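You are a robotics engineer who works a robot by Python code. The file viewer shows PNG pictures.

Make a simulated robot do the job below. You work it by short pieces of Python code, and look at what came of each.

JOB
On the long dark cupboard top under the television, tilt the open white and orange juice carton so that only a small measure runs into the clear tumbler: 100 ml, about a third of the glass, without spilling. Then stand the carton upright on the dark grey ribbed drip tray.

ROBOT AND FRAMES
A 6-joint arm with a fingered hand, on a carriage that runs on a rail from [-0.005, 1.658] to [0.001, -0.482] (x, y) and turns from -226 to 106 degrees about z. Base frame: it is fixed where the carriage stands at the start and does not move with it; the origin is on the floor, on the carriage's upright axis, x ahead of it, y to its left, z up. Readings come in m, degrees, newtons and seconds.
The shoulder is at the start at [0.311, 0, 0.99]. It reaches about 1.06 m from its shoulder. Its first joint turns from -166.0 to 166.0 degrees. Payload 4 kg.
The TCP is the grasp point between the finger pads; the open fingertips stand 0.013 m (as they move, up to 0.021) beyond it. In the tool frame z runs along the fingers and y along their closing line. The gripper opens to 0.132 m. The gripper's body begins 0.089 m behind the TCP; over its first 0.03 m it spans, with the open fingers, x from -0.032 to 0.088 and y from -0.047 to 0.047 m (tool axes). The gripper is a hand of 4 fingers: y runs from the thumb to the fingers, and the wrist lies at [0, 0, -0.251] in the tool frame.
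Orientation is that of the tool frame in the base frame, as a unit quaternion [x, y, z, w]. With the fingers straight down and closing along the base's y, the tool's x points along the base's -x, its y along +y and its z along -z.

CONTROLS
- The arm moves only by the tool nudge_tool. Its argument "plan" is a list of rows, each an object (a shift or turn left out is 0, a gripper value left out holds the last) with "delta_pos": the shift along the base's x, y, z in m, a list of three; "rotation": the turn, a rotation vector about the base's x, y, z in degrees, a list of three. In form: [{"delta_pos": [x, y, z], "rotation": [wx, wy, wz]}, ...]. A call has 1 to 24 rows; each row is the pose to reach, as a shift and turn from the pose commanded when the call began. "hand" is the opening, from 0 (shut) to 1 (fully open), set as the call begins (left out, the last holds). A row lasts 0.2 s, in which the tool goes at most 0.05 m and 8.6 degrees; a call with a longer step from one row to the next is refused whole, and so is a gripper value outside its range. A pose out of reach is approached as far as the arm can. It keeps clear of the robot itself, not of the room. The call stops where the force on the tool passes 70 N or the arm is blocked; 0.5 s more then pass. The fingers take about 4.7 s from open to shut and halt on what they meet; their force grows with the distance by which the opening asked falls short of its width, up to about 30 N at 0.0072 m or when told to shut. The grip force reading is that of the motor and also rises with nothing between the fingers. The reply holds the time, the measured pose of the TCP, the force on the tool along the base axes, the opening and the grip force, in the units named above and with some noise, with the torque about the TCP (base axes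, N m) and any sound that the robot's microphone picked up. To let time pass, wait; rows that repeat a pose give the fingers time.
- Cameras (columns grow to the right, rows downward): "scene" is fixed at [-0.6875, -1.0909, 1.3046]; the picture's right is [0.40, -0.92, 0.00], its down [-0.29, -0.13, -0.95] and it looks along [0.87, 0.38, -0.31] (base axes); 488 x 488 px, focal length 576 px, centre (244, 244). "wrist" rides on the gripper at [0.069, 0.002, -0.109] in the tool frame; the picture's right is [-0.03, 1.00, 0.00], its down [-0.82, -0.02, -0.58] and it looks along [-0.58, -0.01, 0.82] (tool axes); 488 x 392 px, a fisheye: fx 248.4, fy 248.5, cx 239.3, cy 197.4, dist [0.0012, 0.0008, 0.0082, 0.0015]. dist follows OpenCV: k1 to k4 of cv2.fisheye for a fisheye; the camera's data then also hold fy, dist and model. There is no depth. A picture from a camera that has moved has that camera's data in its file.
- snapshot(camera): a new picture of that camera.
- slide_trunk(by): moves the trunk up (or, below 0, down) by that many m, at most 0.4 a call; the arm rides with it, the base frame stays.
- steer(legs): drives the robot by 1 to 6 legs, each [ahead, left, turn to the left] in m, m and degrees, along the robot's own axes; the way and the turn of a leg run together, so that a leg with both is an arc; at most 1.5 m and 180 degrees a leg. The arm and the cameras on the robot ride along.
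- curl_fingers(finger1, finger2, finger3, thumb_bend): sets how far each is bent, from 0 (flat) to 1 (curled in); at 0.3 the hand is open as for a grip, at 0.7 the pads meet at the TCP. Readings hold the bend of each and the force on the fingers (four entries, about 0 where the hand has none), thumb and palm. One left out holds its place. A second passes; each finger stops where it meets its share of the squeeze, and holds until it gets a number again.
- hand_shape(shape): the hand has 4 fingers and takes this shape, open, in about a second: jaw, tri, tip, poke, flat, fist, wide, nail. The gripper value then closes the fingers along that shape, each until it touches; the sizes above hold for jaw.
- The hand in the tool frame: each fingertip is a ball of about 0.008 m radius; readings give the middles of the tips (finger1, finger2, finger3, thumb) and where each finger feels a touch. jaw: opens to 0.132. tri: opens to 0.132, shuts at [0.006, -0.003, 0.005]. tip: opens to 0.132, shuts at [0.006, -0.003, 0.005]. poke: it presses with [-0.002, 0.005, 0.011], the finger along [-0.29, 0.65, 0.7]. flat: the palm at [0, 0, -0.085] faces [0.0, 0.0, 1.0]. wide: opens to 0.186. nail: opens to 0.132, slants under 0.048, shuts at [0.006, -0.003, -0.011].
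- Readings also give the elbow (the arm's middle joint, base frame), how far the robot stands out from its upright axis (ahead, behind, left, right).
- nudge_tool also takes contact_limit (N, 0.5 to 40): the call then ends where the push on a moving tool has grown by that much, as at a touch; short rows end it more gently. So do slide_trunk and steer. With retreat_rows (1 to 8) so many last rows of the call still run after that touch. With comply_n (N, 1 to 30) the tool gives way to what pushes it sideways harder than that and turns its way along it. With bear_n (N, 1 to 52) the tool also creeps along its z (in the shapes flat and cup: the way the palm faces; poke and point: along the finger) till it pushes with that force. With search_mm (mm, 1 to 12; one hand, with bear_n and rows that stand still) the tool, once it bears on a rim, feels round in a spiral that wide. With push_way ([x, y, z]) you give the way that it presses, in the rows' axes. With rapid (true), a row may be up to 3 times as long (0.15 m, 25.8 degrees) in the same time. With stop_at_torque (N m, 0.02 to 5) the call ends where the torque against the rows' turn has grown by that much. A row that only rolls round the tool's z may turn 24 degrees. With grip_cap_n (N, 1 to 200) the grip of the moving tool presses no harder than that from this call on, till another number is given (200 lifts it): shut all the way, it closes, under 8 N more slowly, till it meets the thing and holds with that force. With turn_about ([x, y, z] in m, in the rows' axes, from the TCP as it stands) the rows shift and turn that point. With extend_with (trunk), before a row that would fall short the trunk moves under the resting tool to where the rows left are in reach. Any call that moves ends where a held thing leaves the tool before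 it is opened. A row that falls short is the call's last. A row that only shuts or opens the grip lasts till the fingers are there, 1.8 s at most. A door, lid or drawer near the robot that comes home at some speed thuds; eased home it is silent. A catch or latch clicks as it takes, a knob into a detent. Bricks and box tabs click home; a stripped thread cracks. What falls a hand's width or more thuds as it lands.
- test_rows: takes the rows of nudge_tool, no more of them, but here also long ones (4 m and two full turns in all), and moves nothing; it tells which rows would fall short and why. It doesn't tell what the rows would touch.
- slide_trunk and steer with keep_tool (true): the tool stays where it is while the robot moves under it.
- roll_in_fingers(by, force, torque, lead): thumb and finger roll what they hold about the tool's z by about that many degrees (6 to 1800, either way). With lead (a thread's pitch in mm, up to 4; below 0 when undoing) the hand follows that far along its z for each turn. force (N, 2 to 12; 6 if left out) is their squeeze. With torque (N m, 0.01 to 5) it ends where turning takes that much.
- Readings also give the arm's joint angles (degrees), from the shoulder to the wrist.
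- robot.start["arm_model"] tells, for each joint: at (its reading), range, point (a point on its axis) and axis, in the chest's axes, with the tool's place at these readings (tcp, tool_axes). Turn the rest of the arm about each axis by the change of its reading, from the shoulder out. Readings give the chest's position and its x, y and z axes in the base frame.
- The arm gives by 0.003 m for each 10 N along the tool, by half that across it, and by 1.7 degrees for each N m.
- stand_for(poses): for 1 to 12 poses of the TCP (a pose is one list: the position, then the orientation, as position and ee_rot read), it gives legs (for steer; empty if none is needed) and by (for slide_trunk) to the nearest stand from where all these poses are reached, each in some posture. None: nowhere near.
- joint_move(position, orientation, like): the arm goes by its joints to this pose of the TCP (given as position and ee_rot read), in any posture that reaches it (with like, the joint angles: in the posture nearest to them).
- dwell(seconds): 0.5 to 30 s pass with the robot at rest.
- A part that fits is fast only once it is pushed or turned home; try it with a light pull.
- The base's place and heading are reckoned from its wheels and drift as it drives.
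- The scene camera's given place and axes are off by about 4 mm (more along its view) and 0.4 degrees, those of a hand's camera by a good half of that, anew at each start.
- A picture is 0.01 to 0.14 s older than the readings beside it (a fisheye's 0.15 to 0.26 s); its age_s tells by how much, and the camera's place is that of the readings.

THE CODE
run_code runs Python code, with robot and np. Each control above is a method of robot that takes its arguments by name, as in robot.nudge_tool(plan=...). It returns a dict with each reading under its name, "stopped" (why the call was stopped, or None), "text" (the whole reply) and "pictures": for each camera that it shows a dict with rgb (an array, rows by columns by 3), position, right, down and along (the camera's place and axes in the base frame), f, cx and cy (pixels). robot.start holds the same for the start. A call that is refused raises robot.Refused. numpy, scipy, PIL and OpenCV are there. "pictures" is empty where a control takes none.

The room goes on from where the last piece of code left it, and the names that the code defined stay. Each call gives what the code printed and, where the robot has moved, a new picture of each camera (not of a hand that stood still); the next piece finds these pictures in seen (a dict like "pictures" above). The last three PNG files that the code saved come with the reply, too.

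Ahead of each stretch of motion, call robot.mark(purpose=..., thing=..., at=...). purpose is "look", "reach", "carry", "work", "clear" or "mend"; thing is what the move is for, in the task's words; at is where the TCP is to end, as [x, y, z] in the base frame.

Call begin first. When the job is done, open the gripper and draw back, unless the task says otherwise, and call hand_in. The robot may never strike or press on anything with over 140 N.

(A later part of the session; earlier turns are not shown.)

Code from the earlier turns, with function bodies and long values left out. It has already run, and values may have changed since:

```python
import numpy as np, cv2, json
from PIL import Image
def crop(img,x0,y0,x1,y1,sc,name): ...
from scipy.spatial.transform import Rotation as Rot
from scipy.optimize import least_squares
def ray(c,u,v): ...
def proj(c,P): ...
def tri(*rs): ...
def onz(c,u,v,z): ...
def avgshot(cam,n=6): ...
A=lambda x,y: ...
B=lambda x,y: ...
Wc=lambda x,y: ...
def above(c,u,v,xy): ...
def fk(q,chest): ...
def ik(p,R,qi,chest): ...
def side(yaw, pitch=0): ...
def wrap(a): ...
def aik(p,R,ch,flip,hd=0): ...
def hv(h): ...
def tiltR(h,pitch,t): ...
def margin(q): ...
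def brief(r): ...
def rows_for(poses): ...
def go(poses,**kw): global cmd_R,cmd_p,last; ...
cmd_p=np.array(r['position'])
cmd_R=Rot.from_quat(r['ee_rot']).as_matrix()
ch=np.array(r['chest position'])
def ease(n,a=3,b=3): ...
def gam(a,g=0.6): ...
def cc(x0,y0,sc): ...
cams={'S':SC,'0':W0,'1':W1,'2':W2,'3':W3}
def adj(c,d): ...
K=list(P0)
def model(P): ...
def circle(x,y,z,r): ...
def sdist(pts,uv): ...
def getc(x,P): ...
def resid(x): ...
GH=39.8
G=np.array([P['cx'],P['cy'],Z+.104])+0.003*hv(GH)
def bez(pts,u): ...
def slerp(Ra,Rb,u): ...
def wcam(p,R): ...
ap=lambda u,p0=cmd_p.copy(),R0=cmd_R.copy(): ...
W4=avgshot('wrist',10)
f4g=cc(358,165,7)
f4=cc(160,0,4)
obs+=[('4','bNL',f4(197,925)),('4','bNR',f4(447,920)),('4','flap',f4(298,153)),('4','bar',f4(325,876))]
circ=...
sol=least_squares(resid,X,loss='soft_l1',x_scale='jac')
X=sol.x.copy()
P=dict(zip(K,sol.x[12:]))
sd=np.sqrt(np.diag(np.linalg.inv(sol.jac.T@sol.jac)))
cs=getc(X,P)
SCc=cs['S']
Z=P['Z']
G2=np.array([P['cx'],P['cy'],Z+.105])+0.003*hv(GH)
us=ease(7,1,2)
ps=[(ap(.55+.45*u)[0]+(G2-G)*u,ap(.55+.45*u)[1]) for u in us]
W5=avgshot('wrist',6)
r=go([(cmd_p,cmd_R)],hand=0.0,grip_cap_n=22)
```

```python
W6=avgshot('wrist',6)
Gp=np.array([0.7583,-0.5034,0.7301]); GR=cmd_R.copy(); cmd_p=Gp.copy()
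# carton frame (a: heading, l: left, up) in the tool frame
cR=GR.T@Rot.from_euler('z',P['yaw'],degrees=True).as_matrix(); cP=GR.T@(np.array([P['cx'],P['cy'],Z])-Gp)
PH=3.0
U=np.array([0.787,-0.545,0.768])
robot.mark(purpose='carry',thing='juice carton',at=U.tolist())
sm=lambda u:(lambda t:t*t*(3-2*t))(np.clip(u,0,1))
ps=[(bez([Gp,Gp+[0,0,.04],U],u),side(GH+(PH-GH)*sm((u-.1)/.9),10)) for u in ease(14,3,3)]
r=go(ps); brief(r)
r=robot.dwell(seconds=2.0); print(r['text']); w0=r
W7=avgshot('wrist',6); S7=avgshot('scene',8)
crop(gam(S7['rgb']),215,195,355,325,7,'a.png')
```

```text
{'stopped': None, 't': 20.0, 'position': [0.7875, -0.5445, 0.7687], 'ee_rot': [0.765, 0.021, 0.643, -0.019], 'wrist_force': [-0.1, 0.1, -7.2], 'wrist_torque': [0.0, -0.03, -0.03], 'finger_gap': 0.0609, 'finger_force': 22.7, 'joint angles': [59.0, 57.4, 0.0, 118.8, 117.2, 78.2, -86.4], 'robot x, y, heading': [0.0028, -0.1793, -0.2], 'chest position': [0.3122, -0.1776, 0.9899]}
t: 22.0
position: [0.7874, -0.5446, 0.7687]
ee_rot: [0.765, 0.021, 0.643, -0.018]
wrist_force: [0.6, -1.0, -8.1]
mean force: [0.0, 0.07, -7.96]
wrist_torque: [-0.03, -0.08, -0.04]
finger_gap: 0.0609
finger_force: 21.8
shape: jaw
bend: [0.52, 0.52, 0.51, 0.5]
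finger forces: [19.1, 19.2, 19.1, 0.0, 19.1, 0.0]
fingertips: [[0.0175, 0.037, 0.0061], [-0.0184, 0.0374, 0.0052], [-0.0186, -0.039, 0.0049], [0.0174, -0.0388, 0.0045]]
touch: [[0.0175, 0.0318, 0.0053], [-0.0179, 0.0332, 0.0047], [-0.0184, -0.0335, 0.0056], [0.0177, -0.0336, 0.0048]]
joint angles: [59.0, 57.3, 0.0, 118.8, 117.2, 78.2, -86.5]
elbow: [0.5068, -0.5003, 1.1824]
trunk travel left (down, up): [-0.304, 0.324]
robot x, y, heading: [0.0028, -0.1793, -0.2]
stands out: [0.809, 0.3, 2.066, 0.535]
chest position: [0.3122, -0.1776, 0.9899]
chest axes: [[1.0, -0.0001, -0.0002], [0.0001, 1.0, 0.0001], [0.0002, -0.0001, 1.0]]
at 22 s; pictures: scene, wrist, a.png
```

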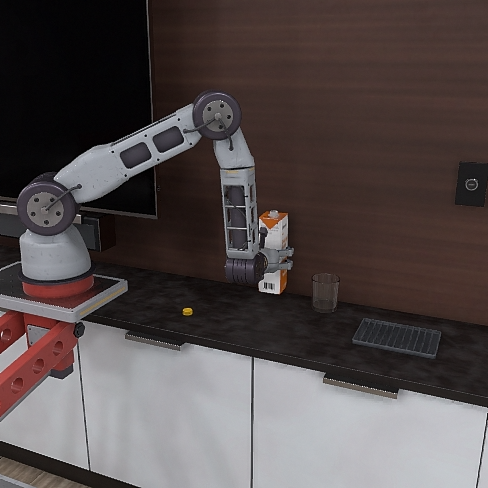

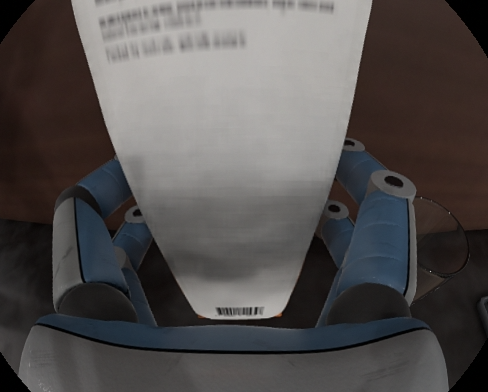

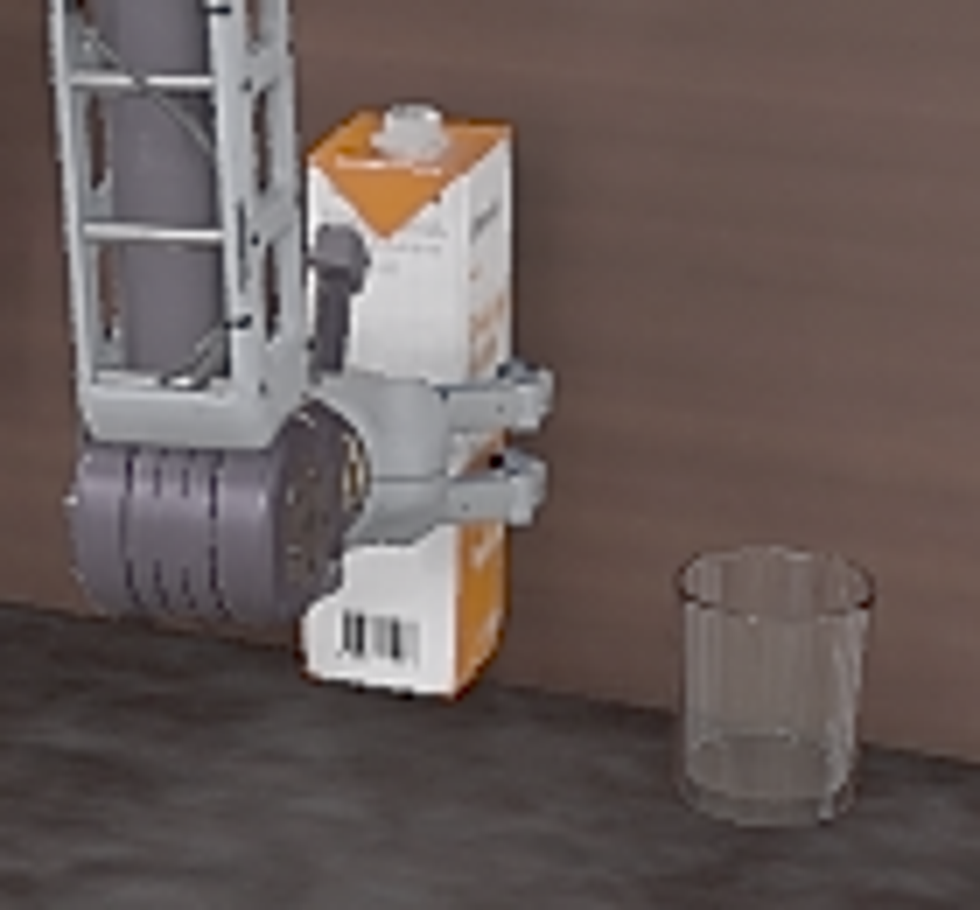

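```python
def corr(c): return adj(c,X[6:12] if c.get('model')=='fisheye' else X[:6])
c5=corr(W5)
def onface(c,u,v):
    o,d=ray(c,u,v); n=hv(P['yaw']); p0=np.array([P['cx'],P['cy'],0])-n*(P['d']/2+.0005); return o+d*((p0-o)@n)/(d@n)
feat=np.array([[115,17],[125,46],[180,42],[235,35],[195,20],[320,6],[222,311],[258,311],[240,311],[201,314],[279,314]],np.float32)
F3=np.array([GR.T@(onface(c5,*(f+.5))-Gp) for f in feat])
cT=dict(c5); cT['position']=GR.T@(c5['position']-Gp)
for k in ('right','down','along'): cT[k]=GR.T@c5[k]
def hp(a):
    g=a.mean(2).astype(np.float32); g=g/(cv2.GaussianBlur(g,(0,0),6)+5); return np.clip(g*128,0,255).astype(np.uint8)
def seat(Wn):
    p1,st,er=cv2.calcOpticalFlowPyrLK(hp(W5['rgb']),hp(Wn['rgb']),feat.reshape(-1,1,2),None,winSize=(21,15),maxLevel=2); p1=p1.reshape(-1,2)
    f=lambda x:np.r_[(proj(cT,Rot.from_rotvec(x[3:]).apply(F3)+x[:3])-p1-.5).ravel(),x[:3]/.005,x[3:]/.1]
    so=least_squares(f,np.zeros(6),loss='soft_l1'); return so.x,(p1-feat).round(1),f(so.x).round(1)
for Wn in (W6,W7):
    x,d,e=seat(Wn); print(x[:3]*1000,np.degrees(x[3:]),d.tolist(),e)
def cpts(p,R,pts,x=np.zeros(6)):
    t=cP+np.atleast_2d(pts)@cR.T; t=Rot.from_rotvec(x[3:]).apply(t)+x[:3]; return p+t@R.T
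h=P['h']; hw=.0333
box=np.array([[a*hw,b*hw,z] for z in (0,h) for a,b in ((-1,-1),(-1,1),(1,1),(1,-1))]+[[0,0,h+P['sh']]])
def overlay(c,x0,y0,x1,y1,sc,pts,name,g=.6):
    im=np.array(Image.fromarray(gam(c['rgb'],g)[y0:y1,x0:x1].astype(np.uint8)).resize(((x1-x0)*sc,(y1-y0)*sc),Image.BICUBIC))
    for u,v in proj(corr(c),pts): cv2.circle(im,(int((u-x0)*sc),int((v-y0)*sc)),2,(0,255,0),-1)
    Image.fromarray(im).save(name)
gl=np.r_[circle(P['gx'],P['gy'],Z+P['gh'],P['gr'])[::30],circle(P['gx'],P['gy'],Z,P['gb'])[::30]]
overlay(S7,245,200,355,325,8,np.r_[cpts(np.array(w0['position']),cmd_R,box,x),gl],'a.png')
overlay(W7,388,180,488,310,8,gl,'b.png')
```

```text
[-0.188 -0.125  0.045] [-0.024 -0.29  -0.046] [[0.0, -0.4000000059604645], [0.0, 0.0], [-0.4000000059604645, 0.20000000298023224], [-1.0, 0.0], [-0.6000000238418579, -0.20000000298023224], [-1.600000023841858, -0.6000000238418579], [0.10000000149011612, 0.6000000238418579], [-0.4000000059604645, 0.6000000238418579], [-0.10000000149011612, 0.6000000238418579], [0.6000000238418579, 0.6000000238418579], [-0.699999988079071, 0.6000000238418579]] [ 0.1  0.4 -0.1 -0.2 -0.1 -0.3  0.1 -0.3 -0.1  0.1  0.1  0.3 -0.3 -0.   0.3  0.  -0.  -0.1 -0.7  0.   0.7 -0.  -0.  -0.   0.  -0.  -0.1 -0. ]
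[-0.657 -0.096 -0.104] [-0.086  0.526 -0.121] [[-2.5, 4.599999904632568], [-1.7000000476837158, 5.5], [-1.7999999523162842, 5.400000095367432], [-1.399999976158142, 5.300000190734863], [-1.899999976158142, 4.800000190734863], [-0.5, 3.700000047683716], [0.30000001192092896, -0.4000000059604645], [-0.30000001192092896, -0.30000001192092896], [0.10000000149011612, -0.4000000059604645], [1.2000000476837158, -0.20000000298023224], [-0.699999988079071, -0.20000000298023224]] [ 0.1  0.6 -0.2 -0.3  0.  -0.3 -0.  -0.3 -0.   0.1  0.1  0.4 -0.1  0.1  0.3  0.1  0.   0.1 -0.9 -0.2  0.6 -0.2 -0.1 -0.  -0.  -0.   0.1 -0. ]
at 22 s; pictures: a.png, b.png
```

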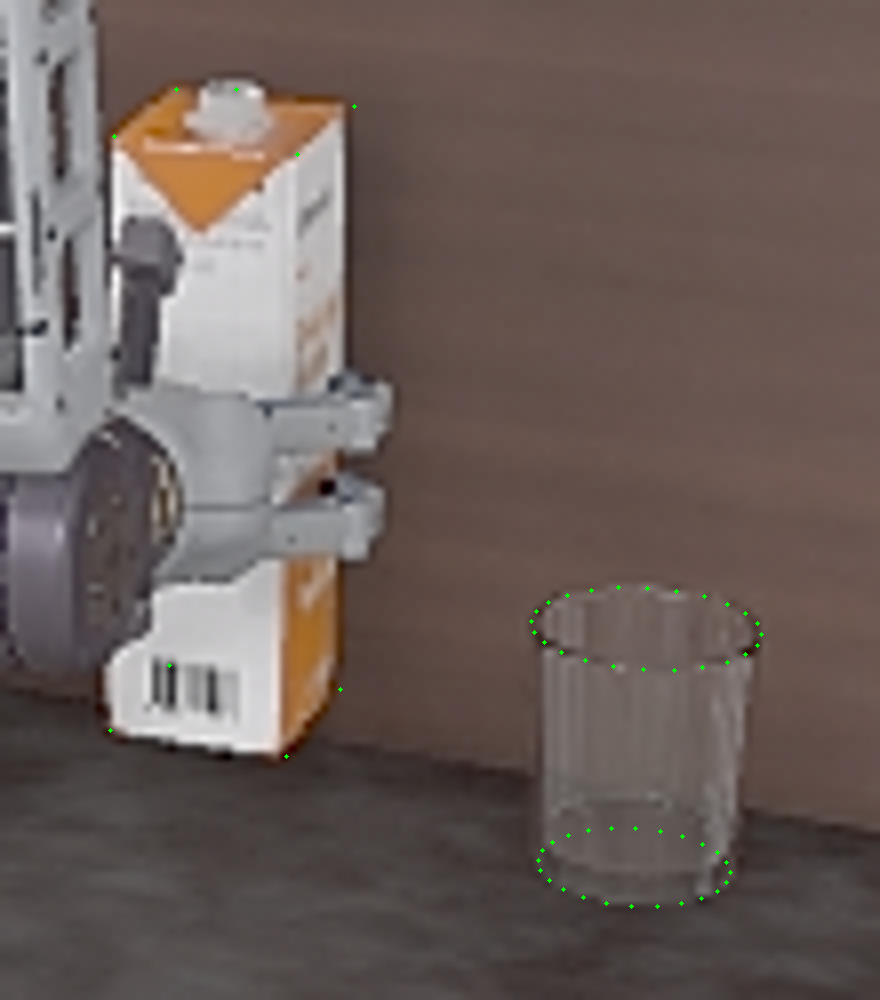

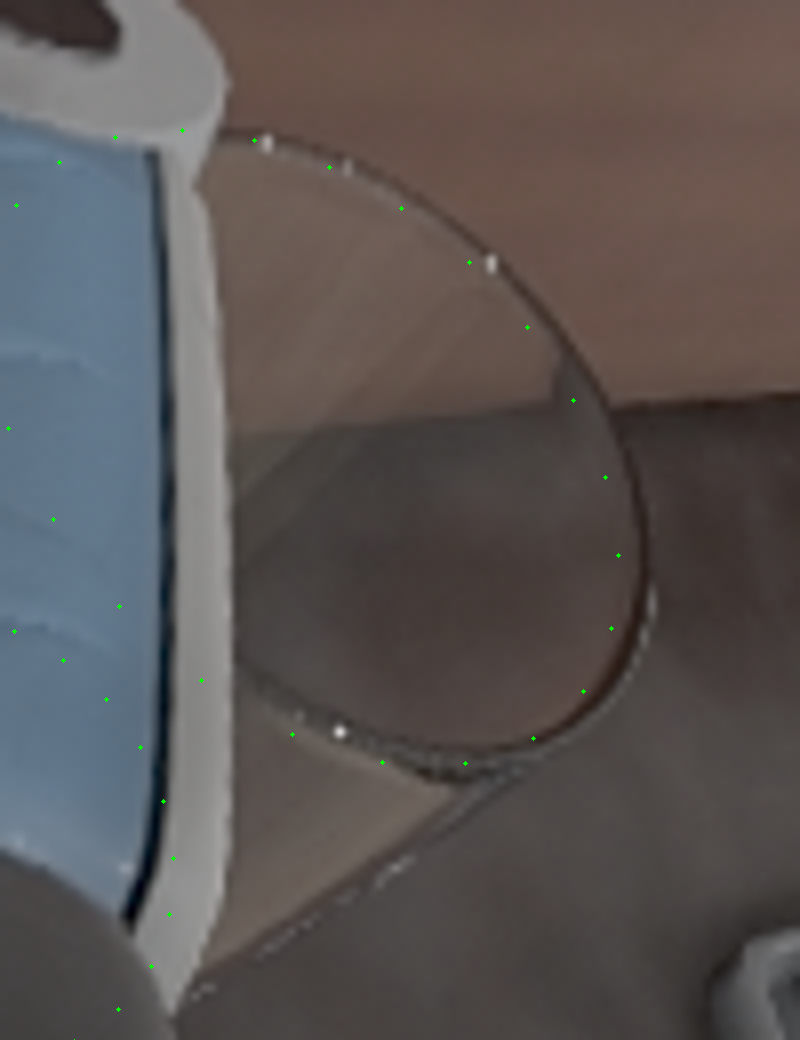

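```python
from scipy.interpolate import PchipInterpolator as PC
xs,_,_=seat(W7)
GL=np.array([0.794,-0.7015,0.718]); e_=hv(PH-90)
lipT=cpts(np.zeros(3),np.eye(3),[0,-.009,h+P['sh']],xs)[0]
l0=cmd_p+cmd_R@lipT; d0=(l0-GL)@e_; a0=(l0-GL)@hv(PH); print(l0,d0,a0)
dT=PC([0,20,40,52,62,75,95],[d0,-.094,-.042,-.022,-.015,-.014,-.014]); zT=PC([0,20,40,52,62,70,76,84,95],[l0[2],.882,.842,.810,.785,.771,.765,.759,.755])
def pour(t):
    R=tiltR(PH,10,t); l=GL+e_*float(dT(t))+hv(PH)*a0*(1-sm(t/50)); l[2]=float(zT(t)); return l-R@lipT,R
rim=np.r_[tuple(circle(GL[0],GL[1],z,.041)[::10] for z in np.linspace(Z,GL[2],8))]
def boxd(q,lo,hi): return np.linalg.norm(np.maximum(0,np.maximum(np.array(lo)-q,q-np.array(hi))),axis=1).min()
import itertools
hb=np.array(list(itertools.product([-.032,.032],[-.075,.075],[-.14,.013])))
for t in [0,10,20,30,35,40,45,50,55,60,65,70,75,80,85,90]:
    p,R=pour(t); q=(rim-p)@R
    print(t,p,'hand-glass %.3f carton-glass %.3f carton-top %.3f hand-top %.3f'%(boxd(q,hb.min(0),hb.max(0)),boxd((q-cP)@cR,[-.035,-.035,0],[.035,.035,h]),cpts(p,R,box,xs)[:,2].min()-Z,(p+hb@R.T)[:,2].min()-Z),aik(p,R,ch,1)[0].round())
# outflow model
def Vat(t,head,w=.065,H=.221,rn=.009):
    t=np.radians(t); l=np.linspace(-w/2,w/2,201); lev=(H+.0125)*np.cos(t)-rn*np.sin(t)+head
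    return np.clip((lev-l*np.sin(t))/max(np.cos(t),1e-4),0,H).mean()*w*w*1e6
for t in [50,60,65,70,72,74,76,78,80,82,84]: print(t,[round(Vat(t,hd)) for hd in (0,.004,.008,.012)],[round(Vat(t,0,w)) for w in (.061,.063,.067)])
```

```text
[ 0.783 -0.554  0.898] -0.14797847907858214 -0.0028946805353486423
0 [ 0.787 -0.545  0.768] hand-glass 0.044 carton-glass 0.081 carton-top 0.037 hand-top 0.109 [ 59.  57.   0. 119. 117.  78. -86.]
10 [ 0.788 -0.55   0.766] hand-glass 0.042 carton-glass 0.082 carton-top 0.031 hand-top 0.094 [ 60.  58.   0. 117. 114.  78. -75.]
20 [ 0.789 -0.555  0.763] hand-glass 0.040 carton-glass 0.080 carton-top 0.027 hand-top 0.080 [ 61.  59.   0. 114. 112.  78. -63.]
30 [ 0.79  -0.563  0.757] hand-glass 0.029 carton-glass 0.069 carton-top 0.024 hand-top 0.065 [ 61.  61.   0. 111. 109.  79. -52.]
35 [ 0.79  -0.567  0.753] hand-glass 0.022 carton-glass 0.061 carton-top 0.021 hand-top 0.056 [ 62.  62.   0. 110. 108.  79. -46.]
40 [ 0.791 -0.57   0.748] hand-glass 0.014 carton-glass 0.054 carton-top 0.021 hand-top 0.049 [ 62.  63.   0. 108. 107.  80. -41.]
45 [ 0.791 -0.571  0.744] hand-glass 0.012 carton-glass 0.046 carton-top 0.020 hand-top 0.041 [ 62.  64.   0. 107. 107.  80. -36.]
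50 [ 0.791 -0.572  0.739] hand-glass 0.014 carton-glass 0.037 carton-top 0.020 hand-top 0.034 [ 62.  65.   0. 106. 106.  81. -31.]
55 [ 0.791 -0.571  0.735] hand-glass 0.018 carton-glass 0.030 carton-top 0.021 hand-top 0.028 [ 62.  66.   0. 105. 106.  82. -26.]
60 [ 0.791 -0.569  0.732] hand-glass 0.025 carton-glass 0.023 carton-top 0.025 hand-top 0.025 [ 62.  67.   0. 104. 105.  83. -21.]
65 [ 0.791 -0.566  0.732] hand-glass 0.032 carton-glass 0.018 carton-top 0.032 hand-top 0.024 [ 62.  67.   0. 104. 105.  84. -17.]
70 [ 0.791 -0.563  0.735] hand-glass 0.040 carton-glass 0.014 carton-top 0.042 hand-top 0.027 [ 62.  67.   0. 105. 105.  84. -12.]
75 [ 0.791 -0.56   0.741] hand-glass 0.048 carton-glass 0.013 carton-top 0.055 hand-top 0.034 [ 62.  67.   0. 105. 105.  85.  -7.]
80 [ 0.791 -0.558  0.748] hand-glass 0.055 carton-glass 0.012 carton-top 0.071 hand-top 0.042 [ 62.  67.   0. 105. 105.  86.  -2.]
85 [ 0.791 -0.558  0.756] hand-glass 0.062 carton-glass 0.012 carton-top 0.088 hand-top 0.053 [ 62.  66.   0. 106. 105.  87.   3.]
90 [ 0.791 -0.558  0.765] hand-glass 0.068 carton-glass 0.012 carton-top 0.106 hand-top 0.064 [ 62.  65.   0. 106. 105.  88.   8.]
50 [896, 908, 917, 924] [792, 843, 951]
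60 [867, 884, 898, 910] [767, 816, 920]
65 [845, 865, 883, 898] [748, 796, 895]
70 [811, 838, 861, 881] [720, 765, 859]
72 [793, 823, 849, 872] [704, 748, 839]
74 [770, 804, 834, 860] [685, 727, 815]
76 [741, 780, 815, 845] [660, 700, 783]
78 [702, 748, 789, 825] [627, 664, 741]
80 [648, 704, 754, 797] [581, 614, 683]
82 [585, 643, 701, 756] [522, 553, 618]
84 [523, 580, 638, 695] [464, 493, 554]
at 22 s; pictures: none, as the robot has not moved
```

```python
dT=PC([0,20,40,52,62,75,95],[d0,-.096,-.047,-.025,-.016,-.014,-.014])
robot.mark(purpose='work',thing='juice carton, pour 100 ml into the tumbler',at=pour(78)[0].tolist())
r=go([pour(t) for t in 56*ease(20,4,7)]); tilt=56.; print(r['text']); print(r['pictures'].keys())
import time
t0=time.time(); a=robot.snapshot(camera='scene'); print(time.time()-t0,a['taken'],a['text'],a['pictures']['scene']['age_s'])
S8=avgshot('scene',6); W8=avgshot('wrist',3)
x8,d,e=seat(W8); print(x8[:3]*1000,np.degrees(x8[3:]),e)
overlay(S8,230,225,355,325,8,np.r_[cpts(np.array(r['position']),Rot.from_quat(r['ee_rot']).as_matrix(),box,x8),gl],'a.png')
```

```text
t: 26.5
position: [0.7885, -0.5689, 0.7334]
ee_rot: [0.685, -0.282, 0.557, -0.375]
wrist_force: [-0.6, 0.3, -7.2]
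wrist_torque: [-0.09, -0.05, -0.04]
finger_gap: 0.0605
finger_force: 21.3
shape: jaw
bend: [0.52, 0.52, 0.51, 0.51]
finger forces: [21.3, 21.9, 18.4, 0.1, 18.2, 0.0]
fingertips: [[0.0176, 0.0381, 0.0044], [-0.018, 0.0384, 0.0045], [-0.0186, -0.039, 0.0049], [0.0174, -0.0388, 0.0045]]
touch: [[0.0179, 0.034, 0.0051], [-0.0179, 0.0328, 0.0049], [-0.0187, -0.0336, 0.0043], [0.018, -0.0333, 0.0053]]
joint angles: [62.1, 66.0, 0.0, 105.6, 105.4, 81.9, -25.5]
elbow: [0.4971, -0.5323, 1.1264]
joints allow a turn about the tool's z of: [190.0, -140.0]
trunk travel left (down, up): [-0.304, 0.324]
robot x, y, heading: [0.0028, -0.1793, -0.2]
stands out: [0.812, 0.3, 2.066, 0.535]
chest position: [0.3122, -0.1776, 0.9899]
chest axes: [[1.0, -0.0001, -0.0002], [0.0001, 1.0, 0.0001], [0.0002, -0.0001, 1.0]]
dict_keys([])
0.8192336559295654  taken 0.036
[-0.504  0.34  -0.17 ] [ 0.022  0.25  -0.257] [ 0.   0.5 -0.2 -0.5  0.  -0.3 -0.1 -0.4 -0.   0.2  0.1  0.6 -0.2  0.1  0.3 -0.  -0.1 -0.  -0.5 -0.   1.  -0.1 -0.1  0.1 -0.   0.   0.  -0. ]
at 26 s; pictures: scene, wrist, a.png
```

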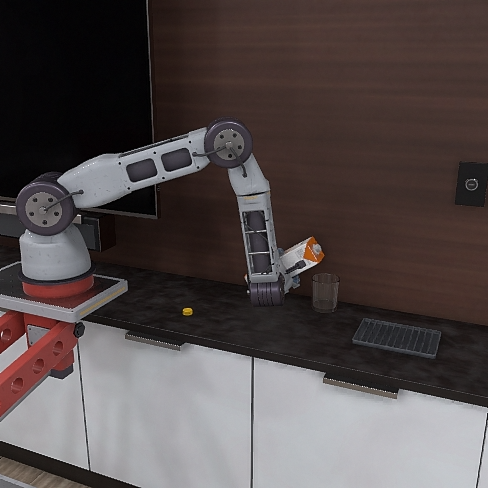

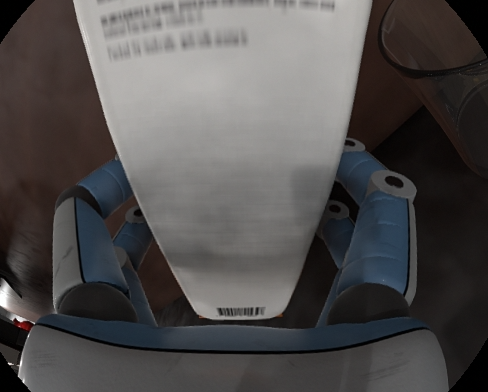

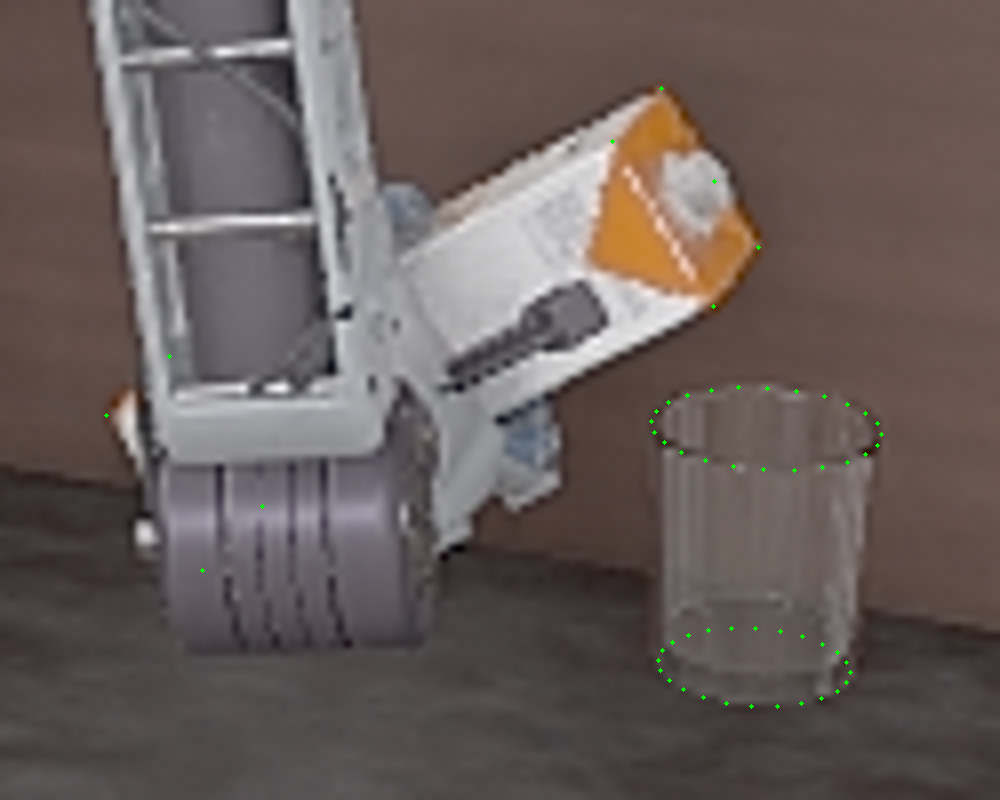

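```python
W8=avgshot('wrist',10)
gl2=np.r_[circle(*GL,P['gr'])[::30],circle(GL[0],GL[1],Z,P['gb'])[::30]]
overlay(W8,368,0,488,190,6,gl2,'a.png',.45)
# level model
gb0=.011; rin=lambda z:(.0345+(.0401-.0345)*z/P['gh'])-.0022
def vol(zl):
    zz=np.linspace(gb0,zl,100); return np.mean(np.pi*rin(zz)**2)*(zl-gb0)*1e6
def area(zl):
    pts=proj(SCc,np.r_[circle(P['gx'],P['gy'],Z+gb0,rin(gb0)),circle(P['gx'],P['gy'],Z+zl,rin(zl))]).astype(np.float32)
    return cv2.contourArea(cv2.convexHull(pts))
ZL=np.linspace(gb0+1e-4,P['gh'],41); VV=np.array([vol(z) for z in ZL]); AA=np.array([area(z) for z in ZL])
TOP=np.array([proj(SCc,circle(P['gx'],P['gy'],Z+z,rin(z)))[:,1].min() for z in ZL])
print(np.c_[ZL,VV,AA,TOP][::3], VV[-1])
ref=S8['rgb']
def oran(a): a=a.astype(float); return a[...,0]-a[...,2]
def level(img):
    d=(oran(img)-oran(ref))[277:316,308:343]; m=d>25
    n=m.sum(1); body=n>=7
    if body.sum()<2: return int(m.sum()),0.,0.
    hi=np.percentile(d[m&body[:,None]],40); f=np.clip((d-.25*hi)/(.5*hi),0,1); w=f.sum(1); i0=np.argmax(w>=7)
    ar=w[i0:].sum()+max(0,w[i0-1]-w[max(0,i0-4)])
    return int(m.sum()),round(ar),round(float(np.interp(ar,AA,VV)),1)
for i in range(3):
    a=robot.snapshot(camera='scene')['pictures']['scene']['rgb']; print(level(a),np.abs(oran(a)-oran(ref))[277:316,308:343].max())
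for t in (66,72,76,80):
    print(t,proj(SCc,cpts(*pour(t),box,xs))[[4,7,8]].round(1).tolist())
```

```text
[[  0.011   0.342 170.682 300.166]
 [  0.017  21.156 217.786 298.204]
 [  0.023  42.435 265.549 296.239]
 [  0.029  64.186 313.974 294.27 ]
 [  0.035  86.413 363.066 292.298]
 [  0.041 109.121 412.827 290.322]
 [  0.047 132.316 463.261 288.342]
 [  0.053 156.002 514.372 286.359]
 [  0.059 180.185 566.162 284.373]
 [  0.065 204.871 618.637 282.383]
 [  0.071 230.063 671.799 280.389]
 [  0.077 255.768 725.652 278.392]
 [  0.083 281.99  780.199 276.391]
 [  0.089 308.735 835.445 274.387]] 317.7674400189256
(0, 0.0, 0.0) 2.166666666666666
(0, 0.0, 0.0) 2.3333333333333357
(0, 0.0, 0.0) 2.5
66 [[319.0, 270.7], [324.8, 263.1], [321.4, 254.9]]
72 [[318.2, 273.4], [324.0, 265.8], [321.9, 257.7]]
76 [[317.6, 274.5], [323.4, 266.8], [322.1, 258.9]]
80 [[316.9, 275.4], [322.7, 267.7], [322.3, 260.1]]
at 26 s; pictures: a.png
```

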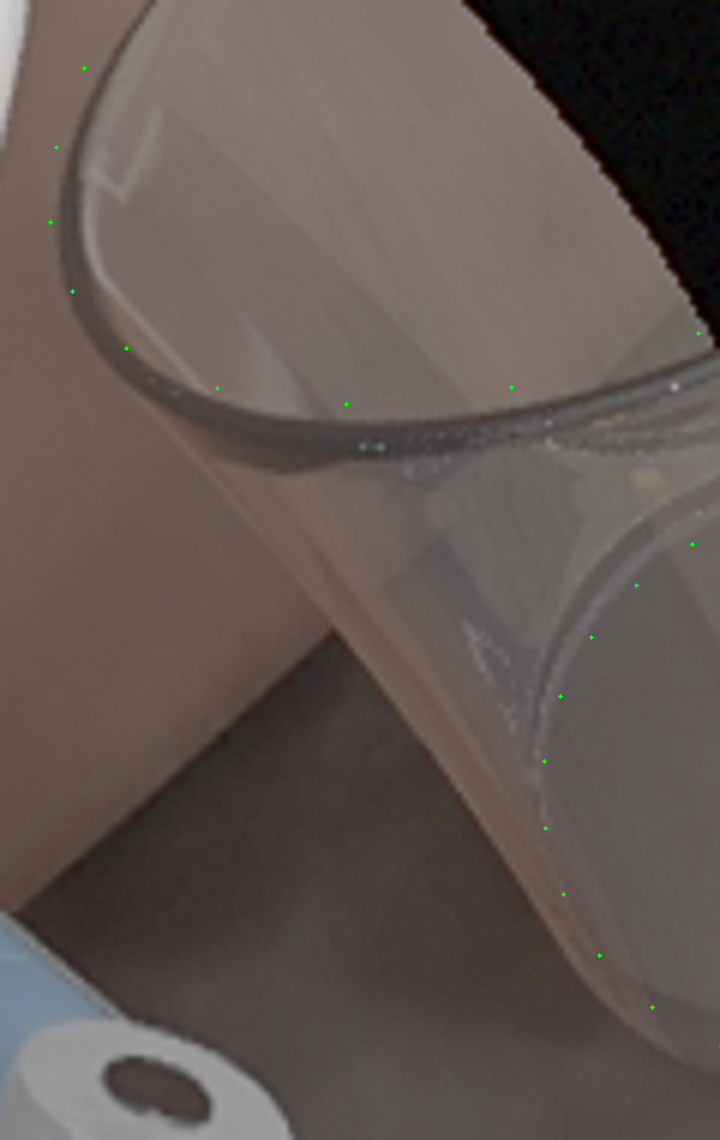

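```python
w1=robot.dwell(seconds=3.0); print(w1['mean force'],w1['t'])
log=[]
def to(t1,n,a=1,b=1):
    global tilt
    r=go([pour(tilt+(t1-tilt)*u) for u in ease(n,a,b)]); tilt=t1; return r
for t1,n in [(63,5),(67,4),(70,3),(72.5,3),(74.5,2),(76.2,2),(77.7,2),(79,2),(80.2,2),(81.4,2)]:
    r=to(t1,n); a=robot.snapshot(camera='scene')['pictures']['scene']['rgb']; L=level(a); log.append((r['t'],tilt,L,a))
    print(r['t'],tilt,L,r['stopped'],r['wrist_force'])
    if L[0]>=5 or r['stopped']: break
crop(gam(a,.7),285,240,365,325,10,'a.png')
```

```text
[0.19, 0.14, -7.92] 29.5
30.9 63 (0, 0.0, 0.0) None [-0.2, -1.1, -7.5]
31.8 67 (0, 0.0, 0.0) None [0.9, 0.7, -8.8]
32.8 70 (0, 0.0, 0.0) None [-0.1, -0.4, -7.3]
33.8 72.5 (0, 0.0, 0.0) None [-0.9, -0.3, -8.2]
34.8 74.5 (0, 0.0, 0.0) None [0.8, -0.5, -8.3]
35.9 76.2 (0, 0.0, 0.0) None [0.1, -0.9, -8.8]
37.1 77.7 (6, 0.0, 0.0) None [0.0, -0.5, -7.0]
at 38 s; pictures: scene, wrist, a.png
```

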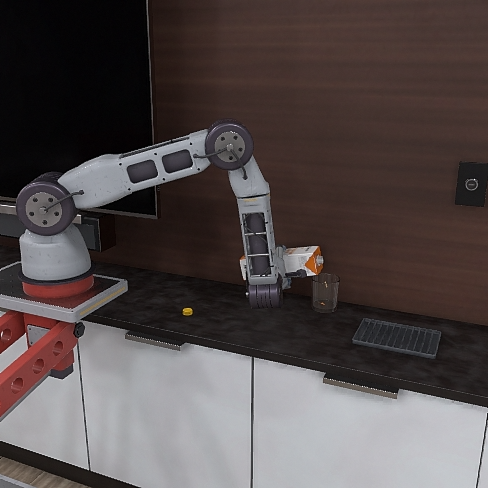

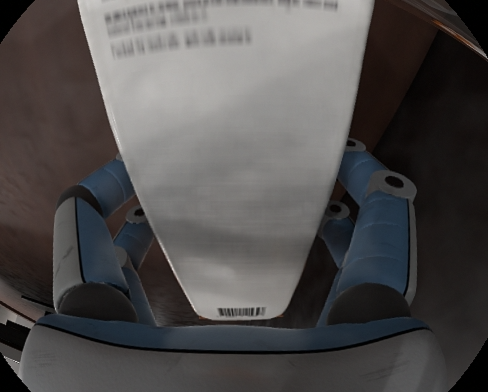

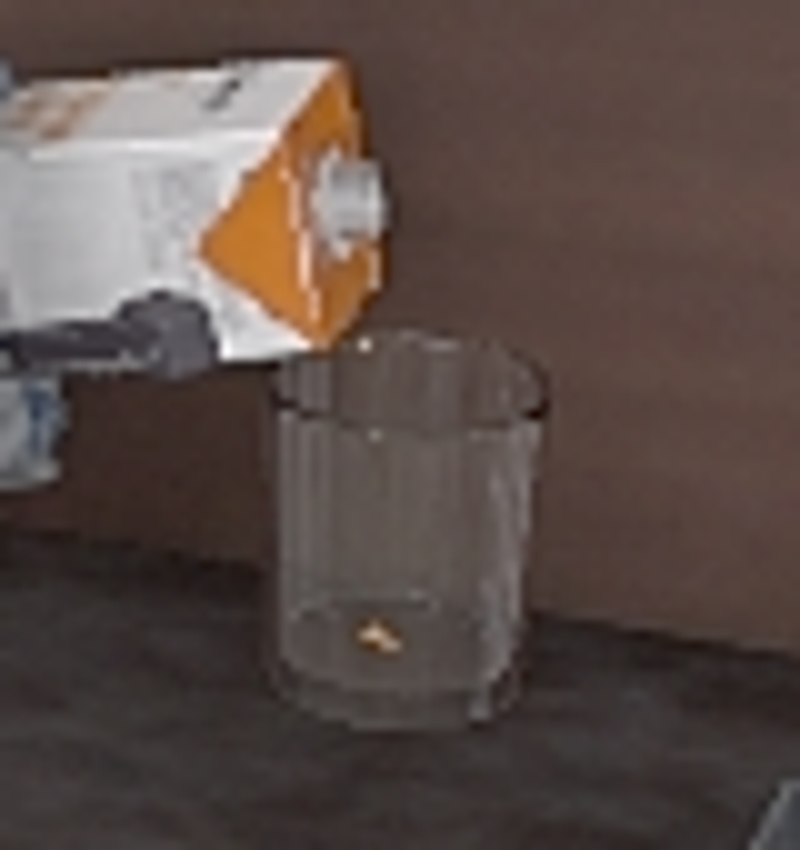

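```python
def look(r):
    a=robot.snapshot(camera='scene')['pictures']['scene']['rgb']; L=level(a); log.append((r['t'],tilt,L,a)); print(r['t'],round(tilt,2),L,r['stopped']); return L[2]
for t1,n in [(79.8,3),(80.3,2)]:
    v=look(to(t1,n))
    if v>55: look(to(72,3)); break
crop(gam(log[-1][3],.7),285,240,365,325,10,'a.png')
```

```text
38.7 79.8 (220, 193, 10.2) None
40.4 80.3 (338, 243, 32.3) None
at 41 s; pictures: scene, wrist, a.png
```

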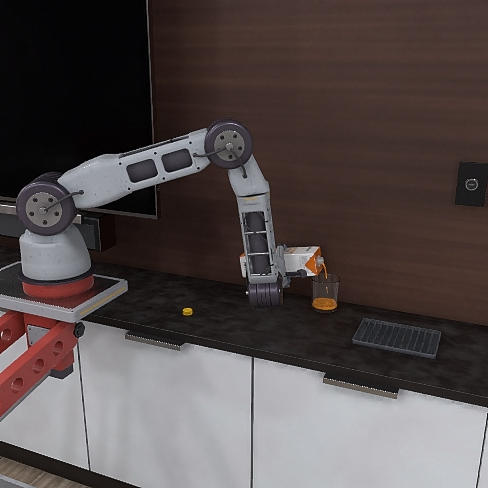

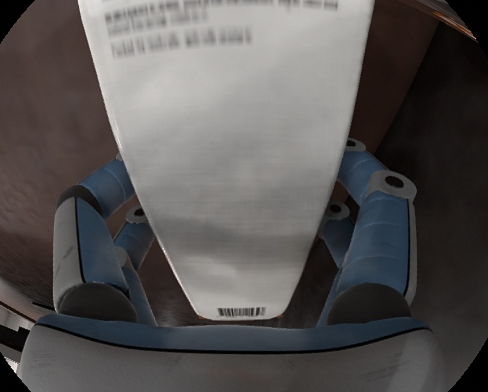

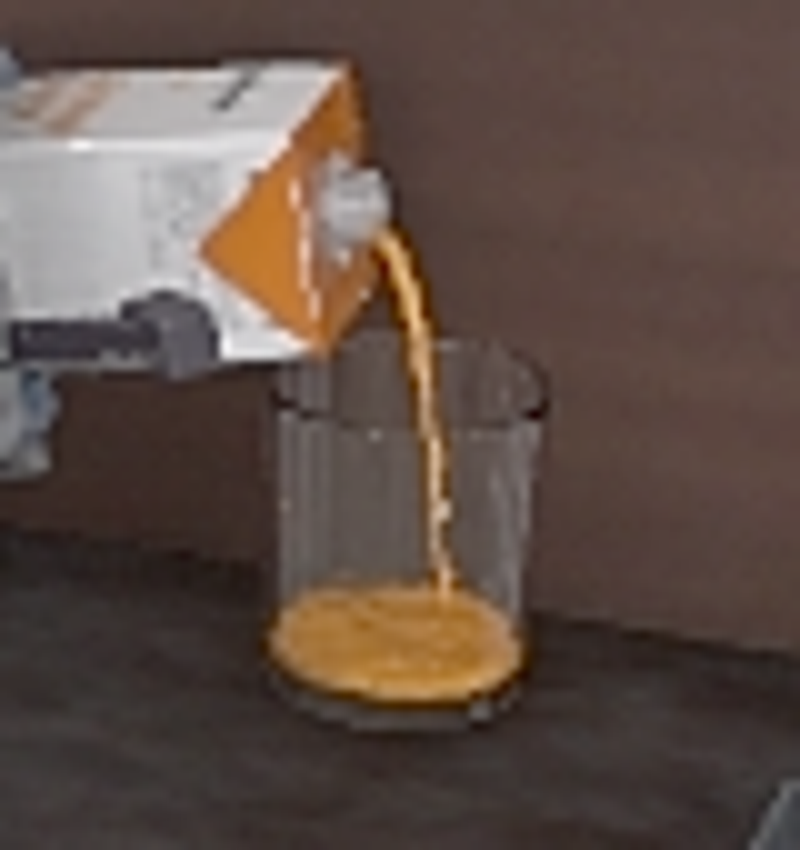

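```python
fr=[ref,log[-3][3],log[-2][3],log[-1][3],seen['scene']['rgb']]
Image.fromarray(np.hstack([gam(f.astype(float),.7)[285:318,308:342] for f in fr]).astype(np.uint8)).resize((34*5*8,33*8),Image.BICUBIC).save('a.png')
lum=lambda a:a.astype(float)@[.299,.587,.114]
print(np.c_[np.arange(294,315),np.array([lum(f)[294:315,320:326].mean(1) for f in fr]).T.round(),np.array([oran(f)[294:315,320:326].mean(1) for f in fr]).T.round()])
print(np.c_[np.arange(309,341),np.array([lum(f)[303:305,309:341].mean(0) for f in fr]).T.round()].T)
for z in (0,.006,.009,.012,.015,.018):
    pp=proj(SCc,circle(P['gx'],P['gy'],Z+z,rin(z))); print(z,pp.min(0),pp.max(0))
```

```text
[[294.  57.  56.  79.  55.  56.  14.  14.  23.  14.  14.]
 [295.  56.  56.  74.  56.  55.  13.  13.  28.  14.  14.]
 [296.  56.  55.  74.  55.  53.  13.  12.  28.  16.  23.]
 [297.  54.  54.  67.  55.  55.  12.  12.  24.  27.  50.]
 [298.  53.  53.  54.  64. 110.  11.  10.  24.  50.  87.]
 [299.  55.  55.  62.  92.  91.   9.   9.  36.  80. 107.]
 [300.  40.  40.  87.  89.  96.   9.   9.  57.  98. 111.]
 [301.  43.  42. 100.  92.  96.   9.  13.  78. 104. 111.]
 [302.  43.  44.  91.  91.  94.   9.  23.  92. 107. 111.]
 [303.  43.  77.  83.  92.  88.   9.  34. 101. 108. 112.]
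 [304.  45.  60. 109.  91. 101.   9.  30. 106. 110. 113.]
 [305.  46.  42.  87.  93.  94.  10.  18. 100. 114. 114.]
 [306.  45.  45.  82. 109.  91.  10.  11.  90. 121. 119.]
 [307.  46.  46.  78. 105. 114.  10.  10.  95. 124. 127.]
 [308.  50.  50. 135. 120. 120.   9.   9.  90. 113. 118.]
 [309.  38.  38.  60.  81.  80.   8.   9.  61.  78.  80.]
 [310.  37.  37.  26.  25.  25.   7.   8.  27.  36.  36.]
 [311.  38.  39.  35.  34.  35.   7.   8.  12.  15.  15.]
 [312.  44.  45.  43.  41.  41.   7.   7.   9.  10.  10.]
 [313.  18.  20.  17.  14.  14.   6.   7.  10.  11.  10.]
 [314.  23.  23.  22.  20.  20.   5.   6.   9.  10.  10.]]
[[309. 310. 311. 312. 313. 314. 315. 316. 317. 318. 319. 320. 321. 322. 323. 324. 325. 326. 327. 328. 329. 330. 331. 332. 333. 334. 335. 336. 337.
  338. 339. 340.]
 [ 19.  18.  23.  27.  48.  46.  45.  45.  44.  49.  46.  42.  42.  43.  45.  45.  48.  46.  46.  44.  44.  42.  40.  36.  55.  64.  67.  44.  22.
   17.  19.  21.]
 [ 19.  18.  23.  27.  51.  46.  46.  45.  44.  48.  45.  39.  68.  93.  99.  70.  43.  46.  46.  44.  43.  42.  40.  37.  56.  65.  66.  44.  22.
   18.  19.  21.]
 [ 20.  19.  24.  35.  66.  68.  87.  74.  77.  93.  82.  86.  87.  93.  96. 104. 108. 101.  98.  91.  92.  79.  72.  58.  91.  97.  94.  44.  21.
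   17.  19.  21.]
 [ 20.  17.  22.  70.  97.  87.  93.  94.  92.  96.  99.  96.  93.  91.  88.  89.  91.  96.  96.  98. 100.  96.  94.  96. 101. 104. 108.  72.  30.
   15.  19.  21.]
 [ 21.  15.  22.  77.  85.  90.  89.  91.  95.  98.  93.  89.  91.  94.  99.  99.  95. 117. 108. 101. 105. 109.  89.  85. 100. 107. 104.  73.  29.
   16.  18.  19.]]
0 [312.869 303.772] [335.645 313.071]
0.006 [312.824 301.824] [335.886 311.167]
0.009 [312.802 300.849] [336.006 310.213]
0.012 [312.779 299.873] [336.127 309.257]
0.015 [312.757 298.896] [336.247 308.301]
0.018 [312.734 297.919] [336.368 307.343]
at 41 s; pictures: a.png
```

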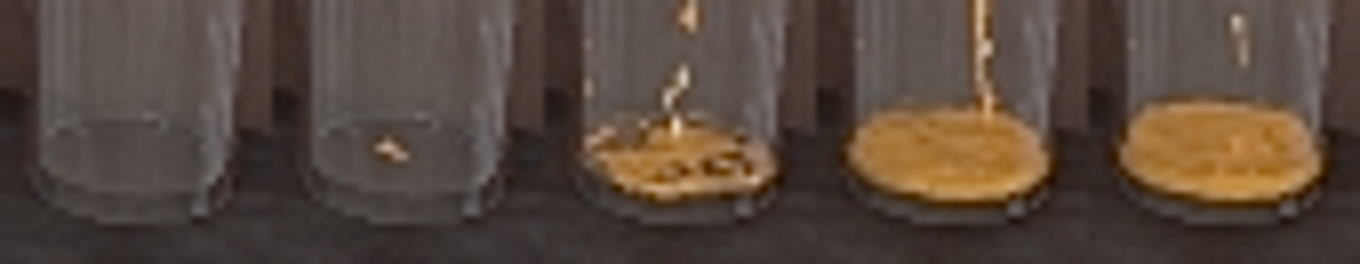

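```python
cols=np.arange(316,333); ZG=np.linspace(.008,.085,60); ROWS=np.zeros((60,len(cols)))
for i,z in enumerate(ZG):
    pp=proj(SCc,circle(P['gx'],P['gy'],Z+z,rin(z))); pp=pp[pp[:,1]<pp[:,1].mean()-1]; pp=pp[np.argsort(pp[:,0])]; ROWS[i]=np.interp(cols+.5,pp[:,0],pp[:,1])
refL=lum(ref)[275:312,316:333]; refO=oran(ref)[275:312,316:333]
def level(img):
    sub=img[275:312,316:333]; dl=lum(sub)-refL; do=oran(sub)-refO; zs=[]
    for j in range(len(cols)):
        i=31
        while i>2 and (do[i-1,j]>72 or (dl[i-1,j]>18 and do[i-1,j]>40)): i-=1
        fr_=np.clip((dl[i,j]-18)/max(dl[i,j]-dl[i-1,j],1e-3),0,1); row=275+i+.5-fr_
        zs.append(np.interp(-row,-ROWS[:,j],ZG))
    z=float(np.median(zs)); return round(z,4),round(float(np.percentile(zs,25)),4),round(float(np.interp(z,ZL,VV)),1)
chk=[level(f) for f in fr[2:]]; print(chk)
assert 15<chk[-1][2]<35
v=look(last); hist=[v]
for k in range(60):
    rate=max(0,(hist[-1]-hist[max(0,len(hist)-3)])/2)
    if v>=91 or (v>=84 and rate>9): break
    want=min(82.6,80.3+(v-12)/29)
    if v<68 and want-tilt>.25: v=look(to(want,2))
    elif len(hist)>4 and hist[-1]-hist[-5]<4 and tilt<84: v=look(to(tilt+.5,1)); hist=[]
    else: v=look(last)
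    hist.append(v)
r=go([pour(t) for t in (78.5,74.5,71.5,69.5,68.5)]); tilt=68.5; look(r)
w2=robot.dwell(seconds=3.0); print(w2['mean force']); look(w2)
S9=avgshot('scene',6); print(level(S9['rgb']))
crop(gam(S9['rgb'],.7),285,240,365,325,10,'a.png')
fs_=[l[3][245:320,300:350] for l in log[9:]][-16:]
while len(fs_)%8: fs_.append(fs_[-1]*0)
im=np.vstack([np.hstack(fs_[i:i+8]) for i in range(0,len(fs_),8)]); Image.fromarray(gam(im.astype(float),.7).astype(np.uint8)).resize((im.shape[1]*4,im.shape[0]*4),Image.BICUBIC).save('b.png')
```

```text
[(0.008, 0.008, 0.3), (0.0167, 0.0157, 19.7), (0.0189, 0.0185, 27.5)]
40.4 80.3 (0.0244, 0.0231, 46.8) None
46.0 81.5 (0.0267, 0.0261, 55.3) None
47.5 81.79 (0.03, 0.0294, 67.2) None
48.9 82.2 (0.0328, 0.0322, 77.4) None
48.9 82.2 (0.033, 0.0327, 78.1) None
48.9 82.2 (0.0338, 0.0337, 81.2) None
48.9 82.2 (0.0359, 0.0352, 89.0) None
48.9 82.2 (0.0365, 0.036, 91.1) None
53.9 68.5 (0.0364, 0.036, 90.8) None
[0.05, -0.08, -7.23]
57.4 68.5 (0.0364, 0.0358, 91.1) None
(0.0364, 0.0358, 91.0)
at 57 s; pictures: scene, wrist, a.png, b.png
```

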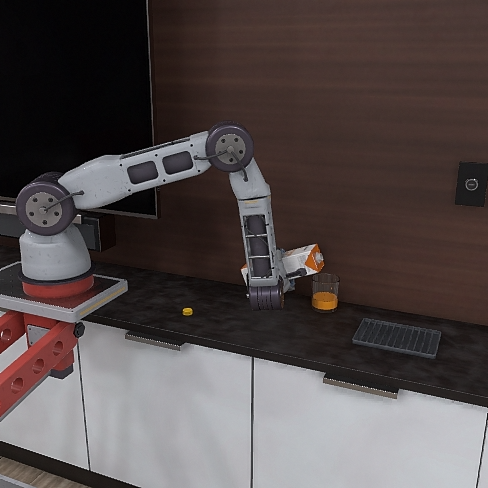

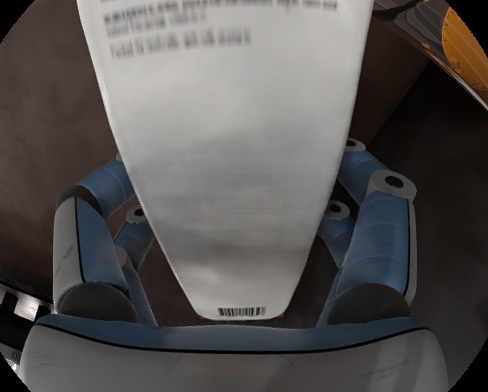

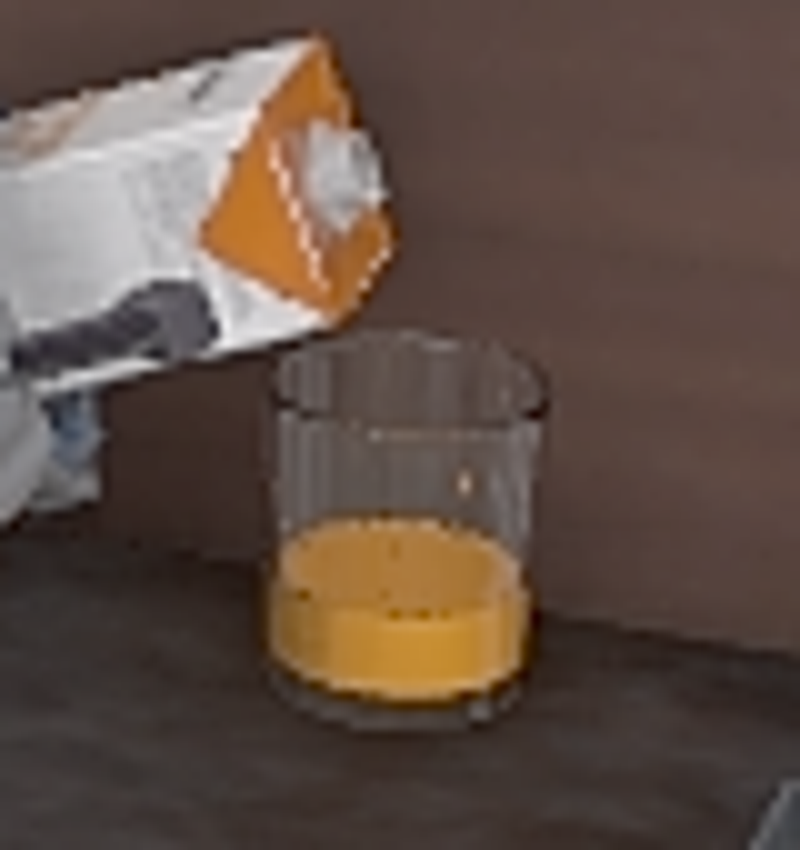

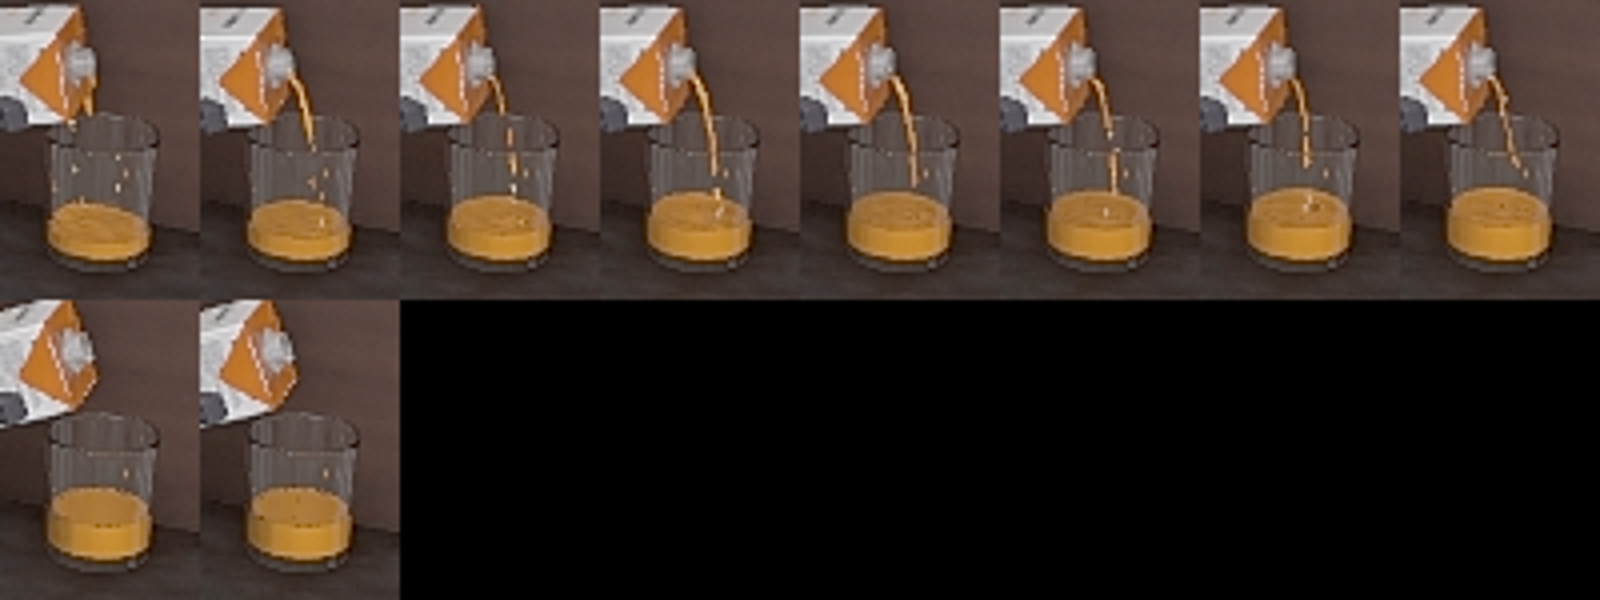

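```python
W9=avgshot('wrist',10); S9=avgshot('scene',10)
crop(gam(W9['rgb'],.55),358,0,488,130,8,'a.png')
Image.fromarray(gam(S9['rgb'],.7)[270:318,305:345].astype(np.uint8)).resize((40*20,48*20),Image.NEAREST).save('b.png')
crop(np.clip((gam(W8['rgb'],.6)-30)*3,0,255),368,0,488,190,6,'c.png')
print(np.c_[np.arange(288,315),lum(S9['rgb'])[288:315,321:328].mean(1).round(),lum(ref)[288:315,321:328].mean(1).round(),oran(S9['rgb'])[288:315,321:328].mean(1).round()])
for rr in (297,300,303): print(rr,lum(S9['rgb'])[rr,309:341].round())
```

```text
[[288.  55.  57.  13.]
 [289.  55.  57.  13.]
 [290.  55.  58.  18.]
 [291.  46.  58.  42.]
 [292. 103.  58.  80.]
 [293. 100.  58. 106.]
 [294.  97.  57. 113.]
 [295.  97.  57. 114.]
 [296.  99.  56. 115.]
 [297.  99.  54. 115.]
 [298.  99.  52. 114.]
 [299.  97.  59. 113.]
 [300.  99.  40. 116.]
 [301.  92.  45. 124.]
 [302. 125.  44. 139.]
 [303. 119.  44. 147.]
 [304. 118.  45. 148.]
 [305. 117.  46. 148.]
 [306. 117.  46. 147.]
 [307. 117.  46. 144.]
 [308. 126.  50. 126.]
 [309.  88.  39.  85.]
 [310.  25.  37.  39.]
 [311.  35.  38.  17.]
 [312.  41.  43.  12.]
 [313.  16.  19.  12.]
 [314.  22.  23.  13.]]
297 [ 11.  10.  22.  32.  82. 100.  96.  95.  93.  96.  96.  97.  97.  97. 100.  99. 100. 100.  99.  99.  97.  96.  94.  92.  90. 101. 104. 104.  26.
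  29.  31.  33.]
300 [ 16.  13.  23.  55.  65.  72.  80.  78.  88.  90.  93.  92.  93.  96. 101. 101. 102. 103. 100. 100.  95.  95.  92.  88.  95. 109.  93.  94.  64.
  21.  31.  31.]
303 [ 19.  14.  23.  61.  61.  66.  82.  83.  90. 103. 107. 110. 111. 113. 119. 120. 123. 124. 124. 124. 123. 119. 115. 111. 115. 115.  96.  93.  42.
  11.  16.  18.]
at 57 s; pictures: a.png, b.png, c.png
```

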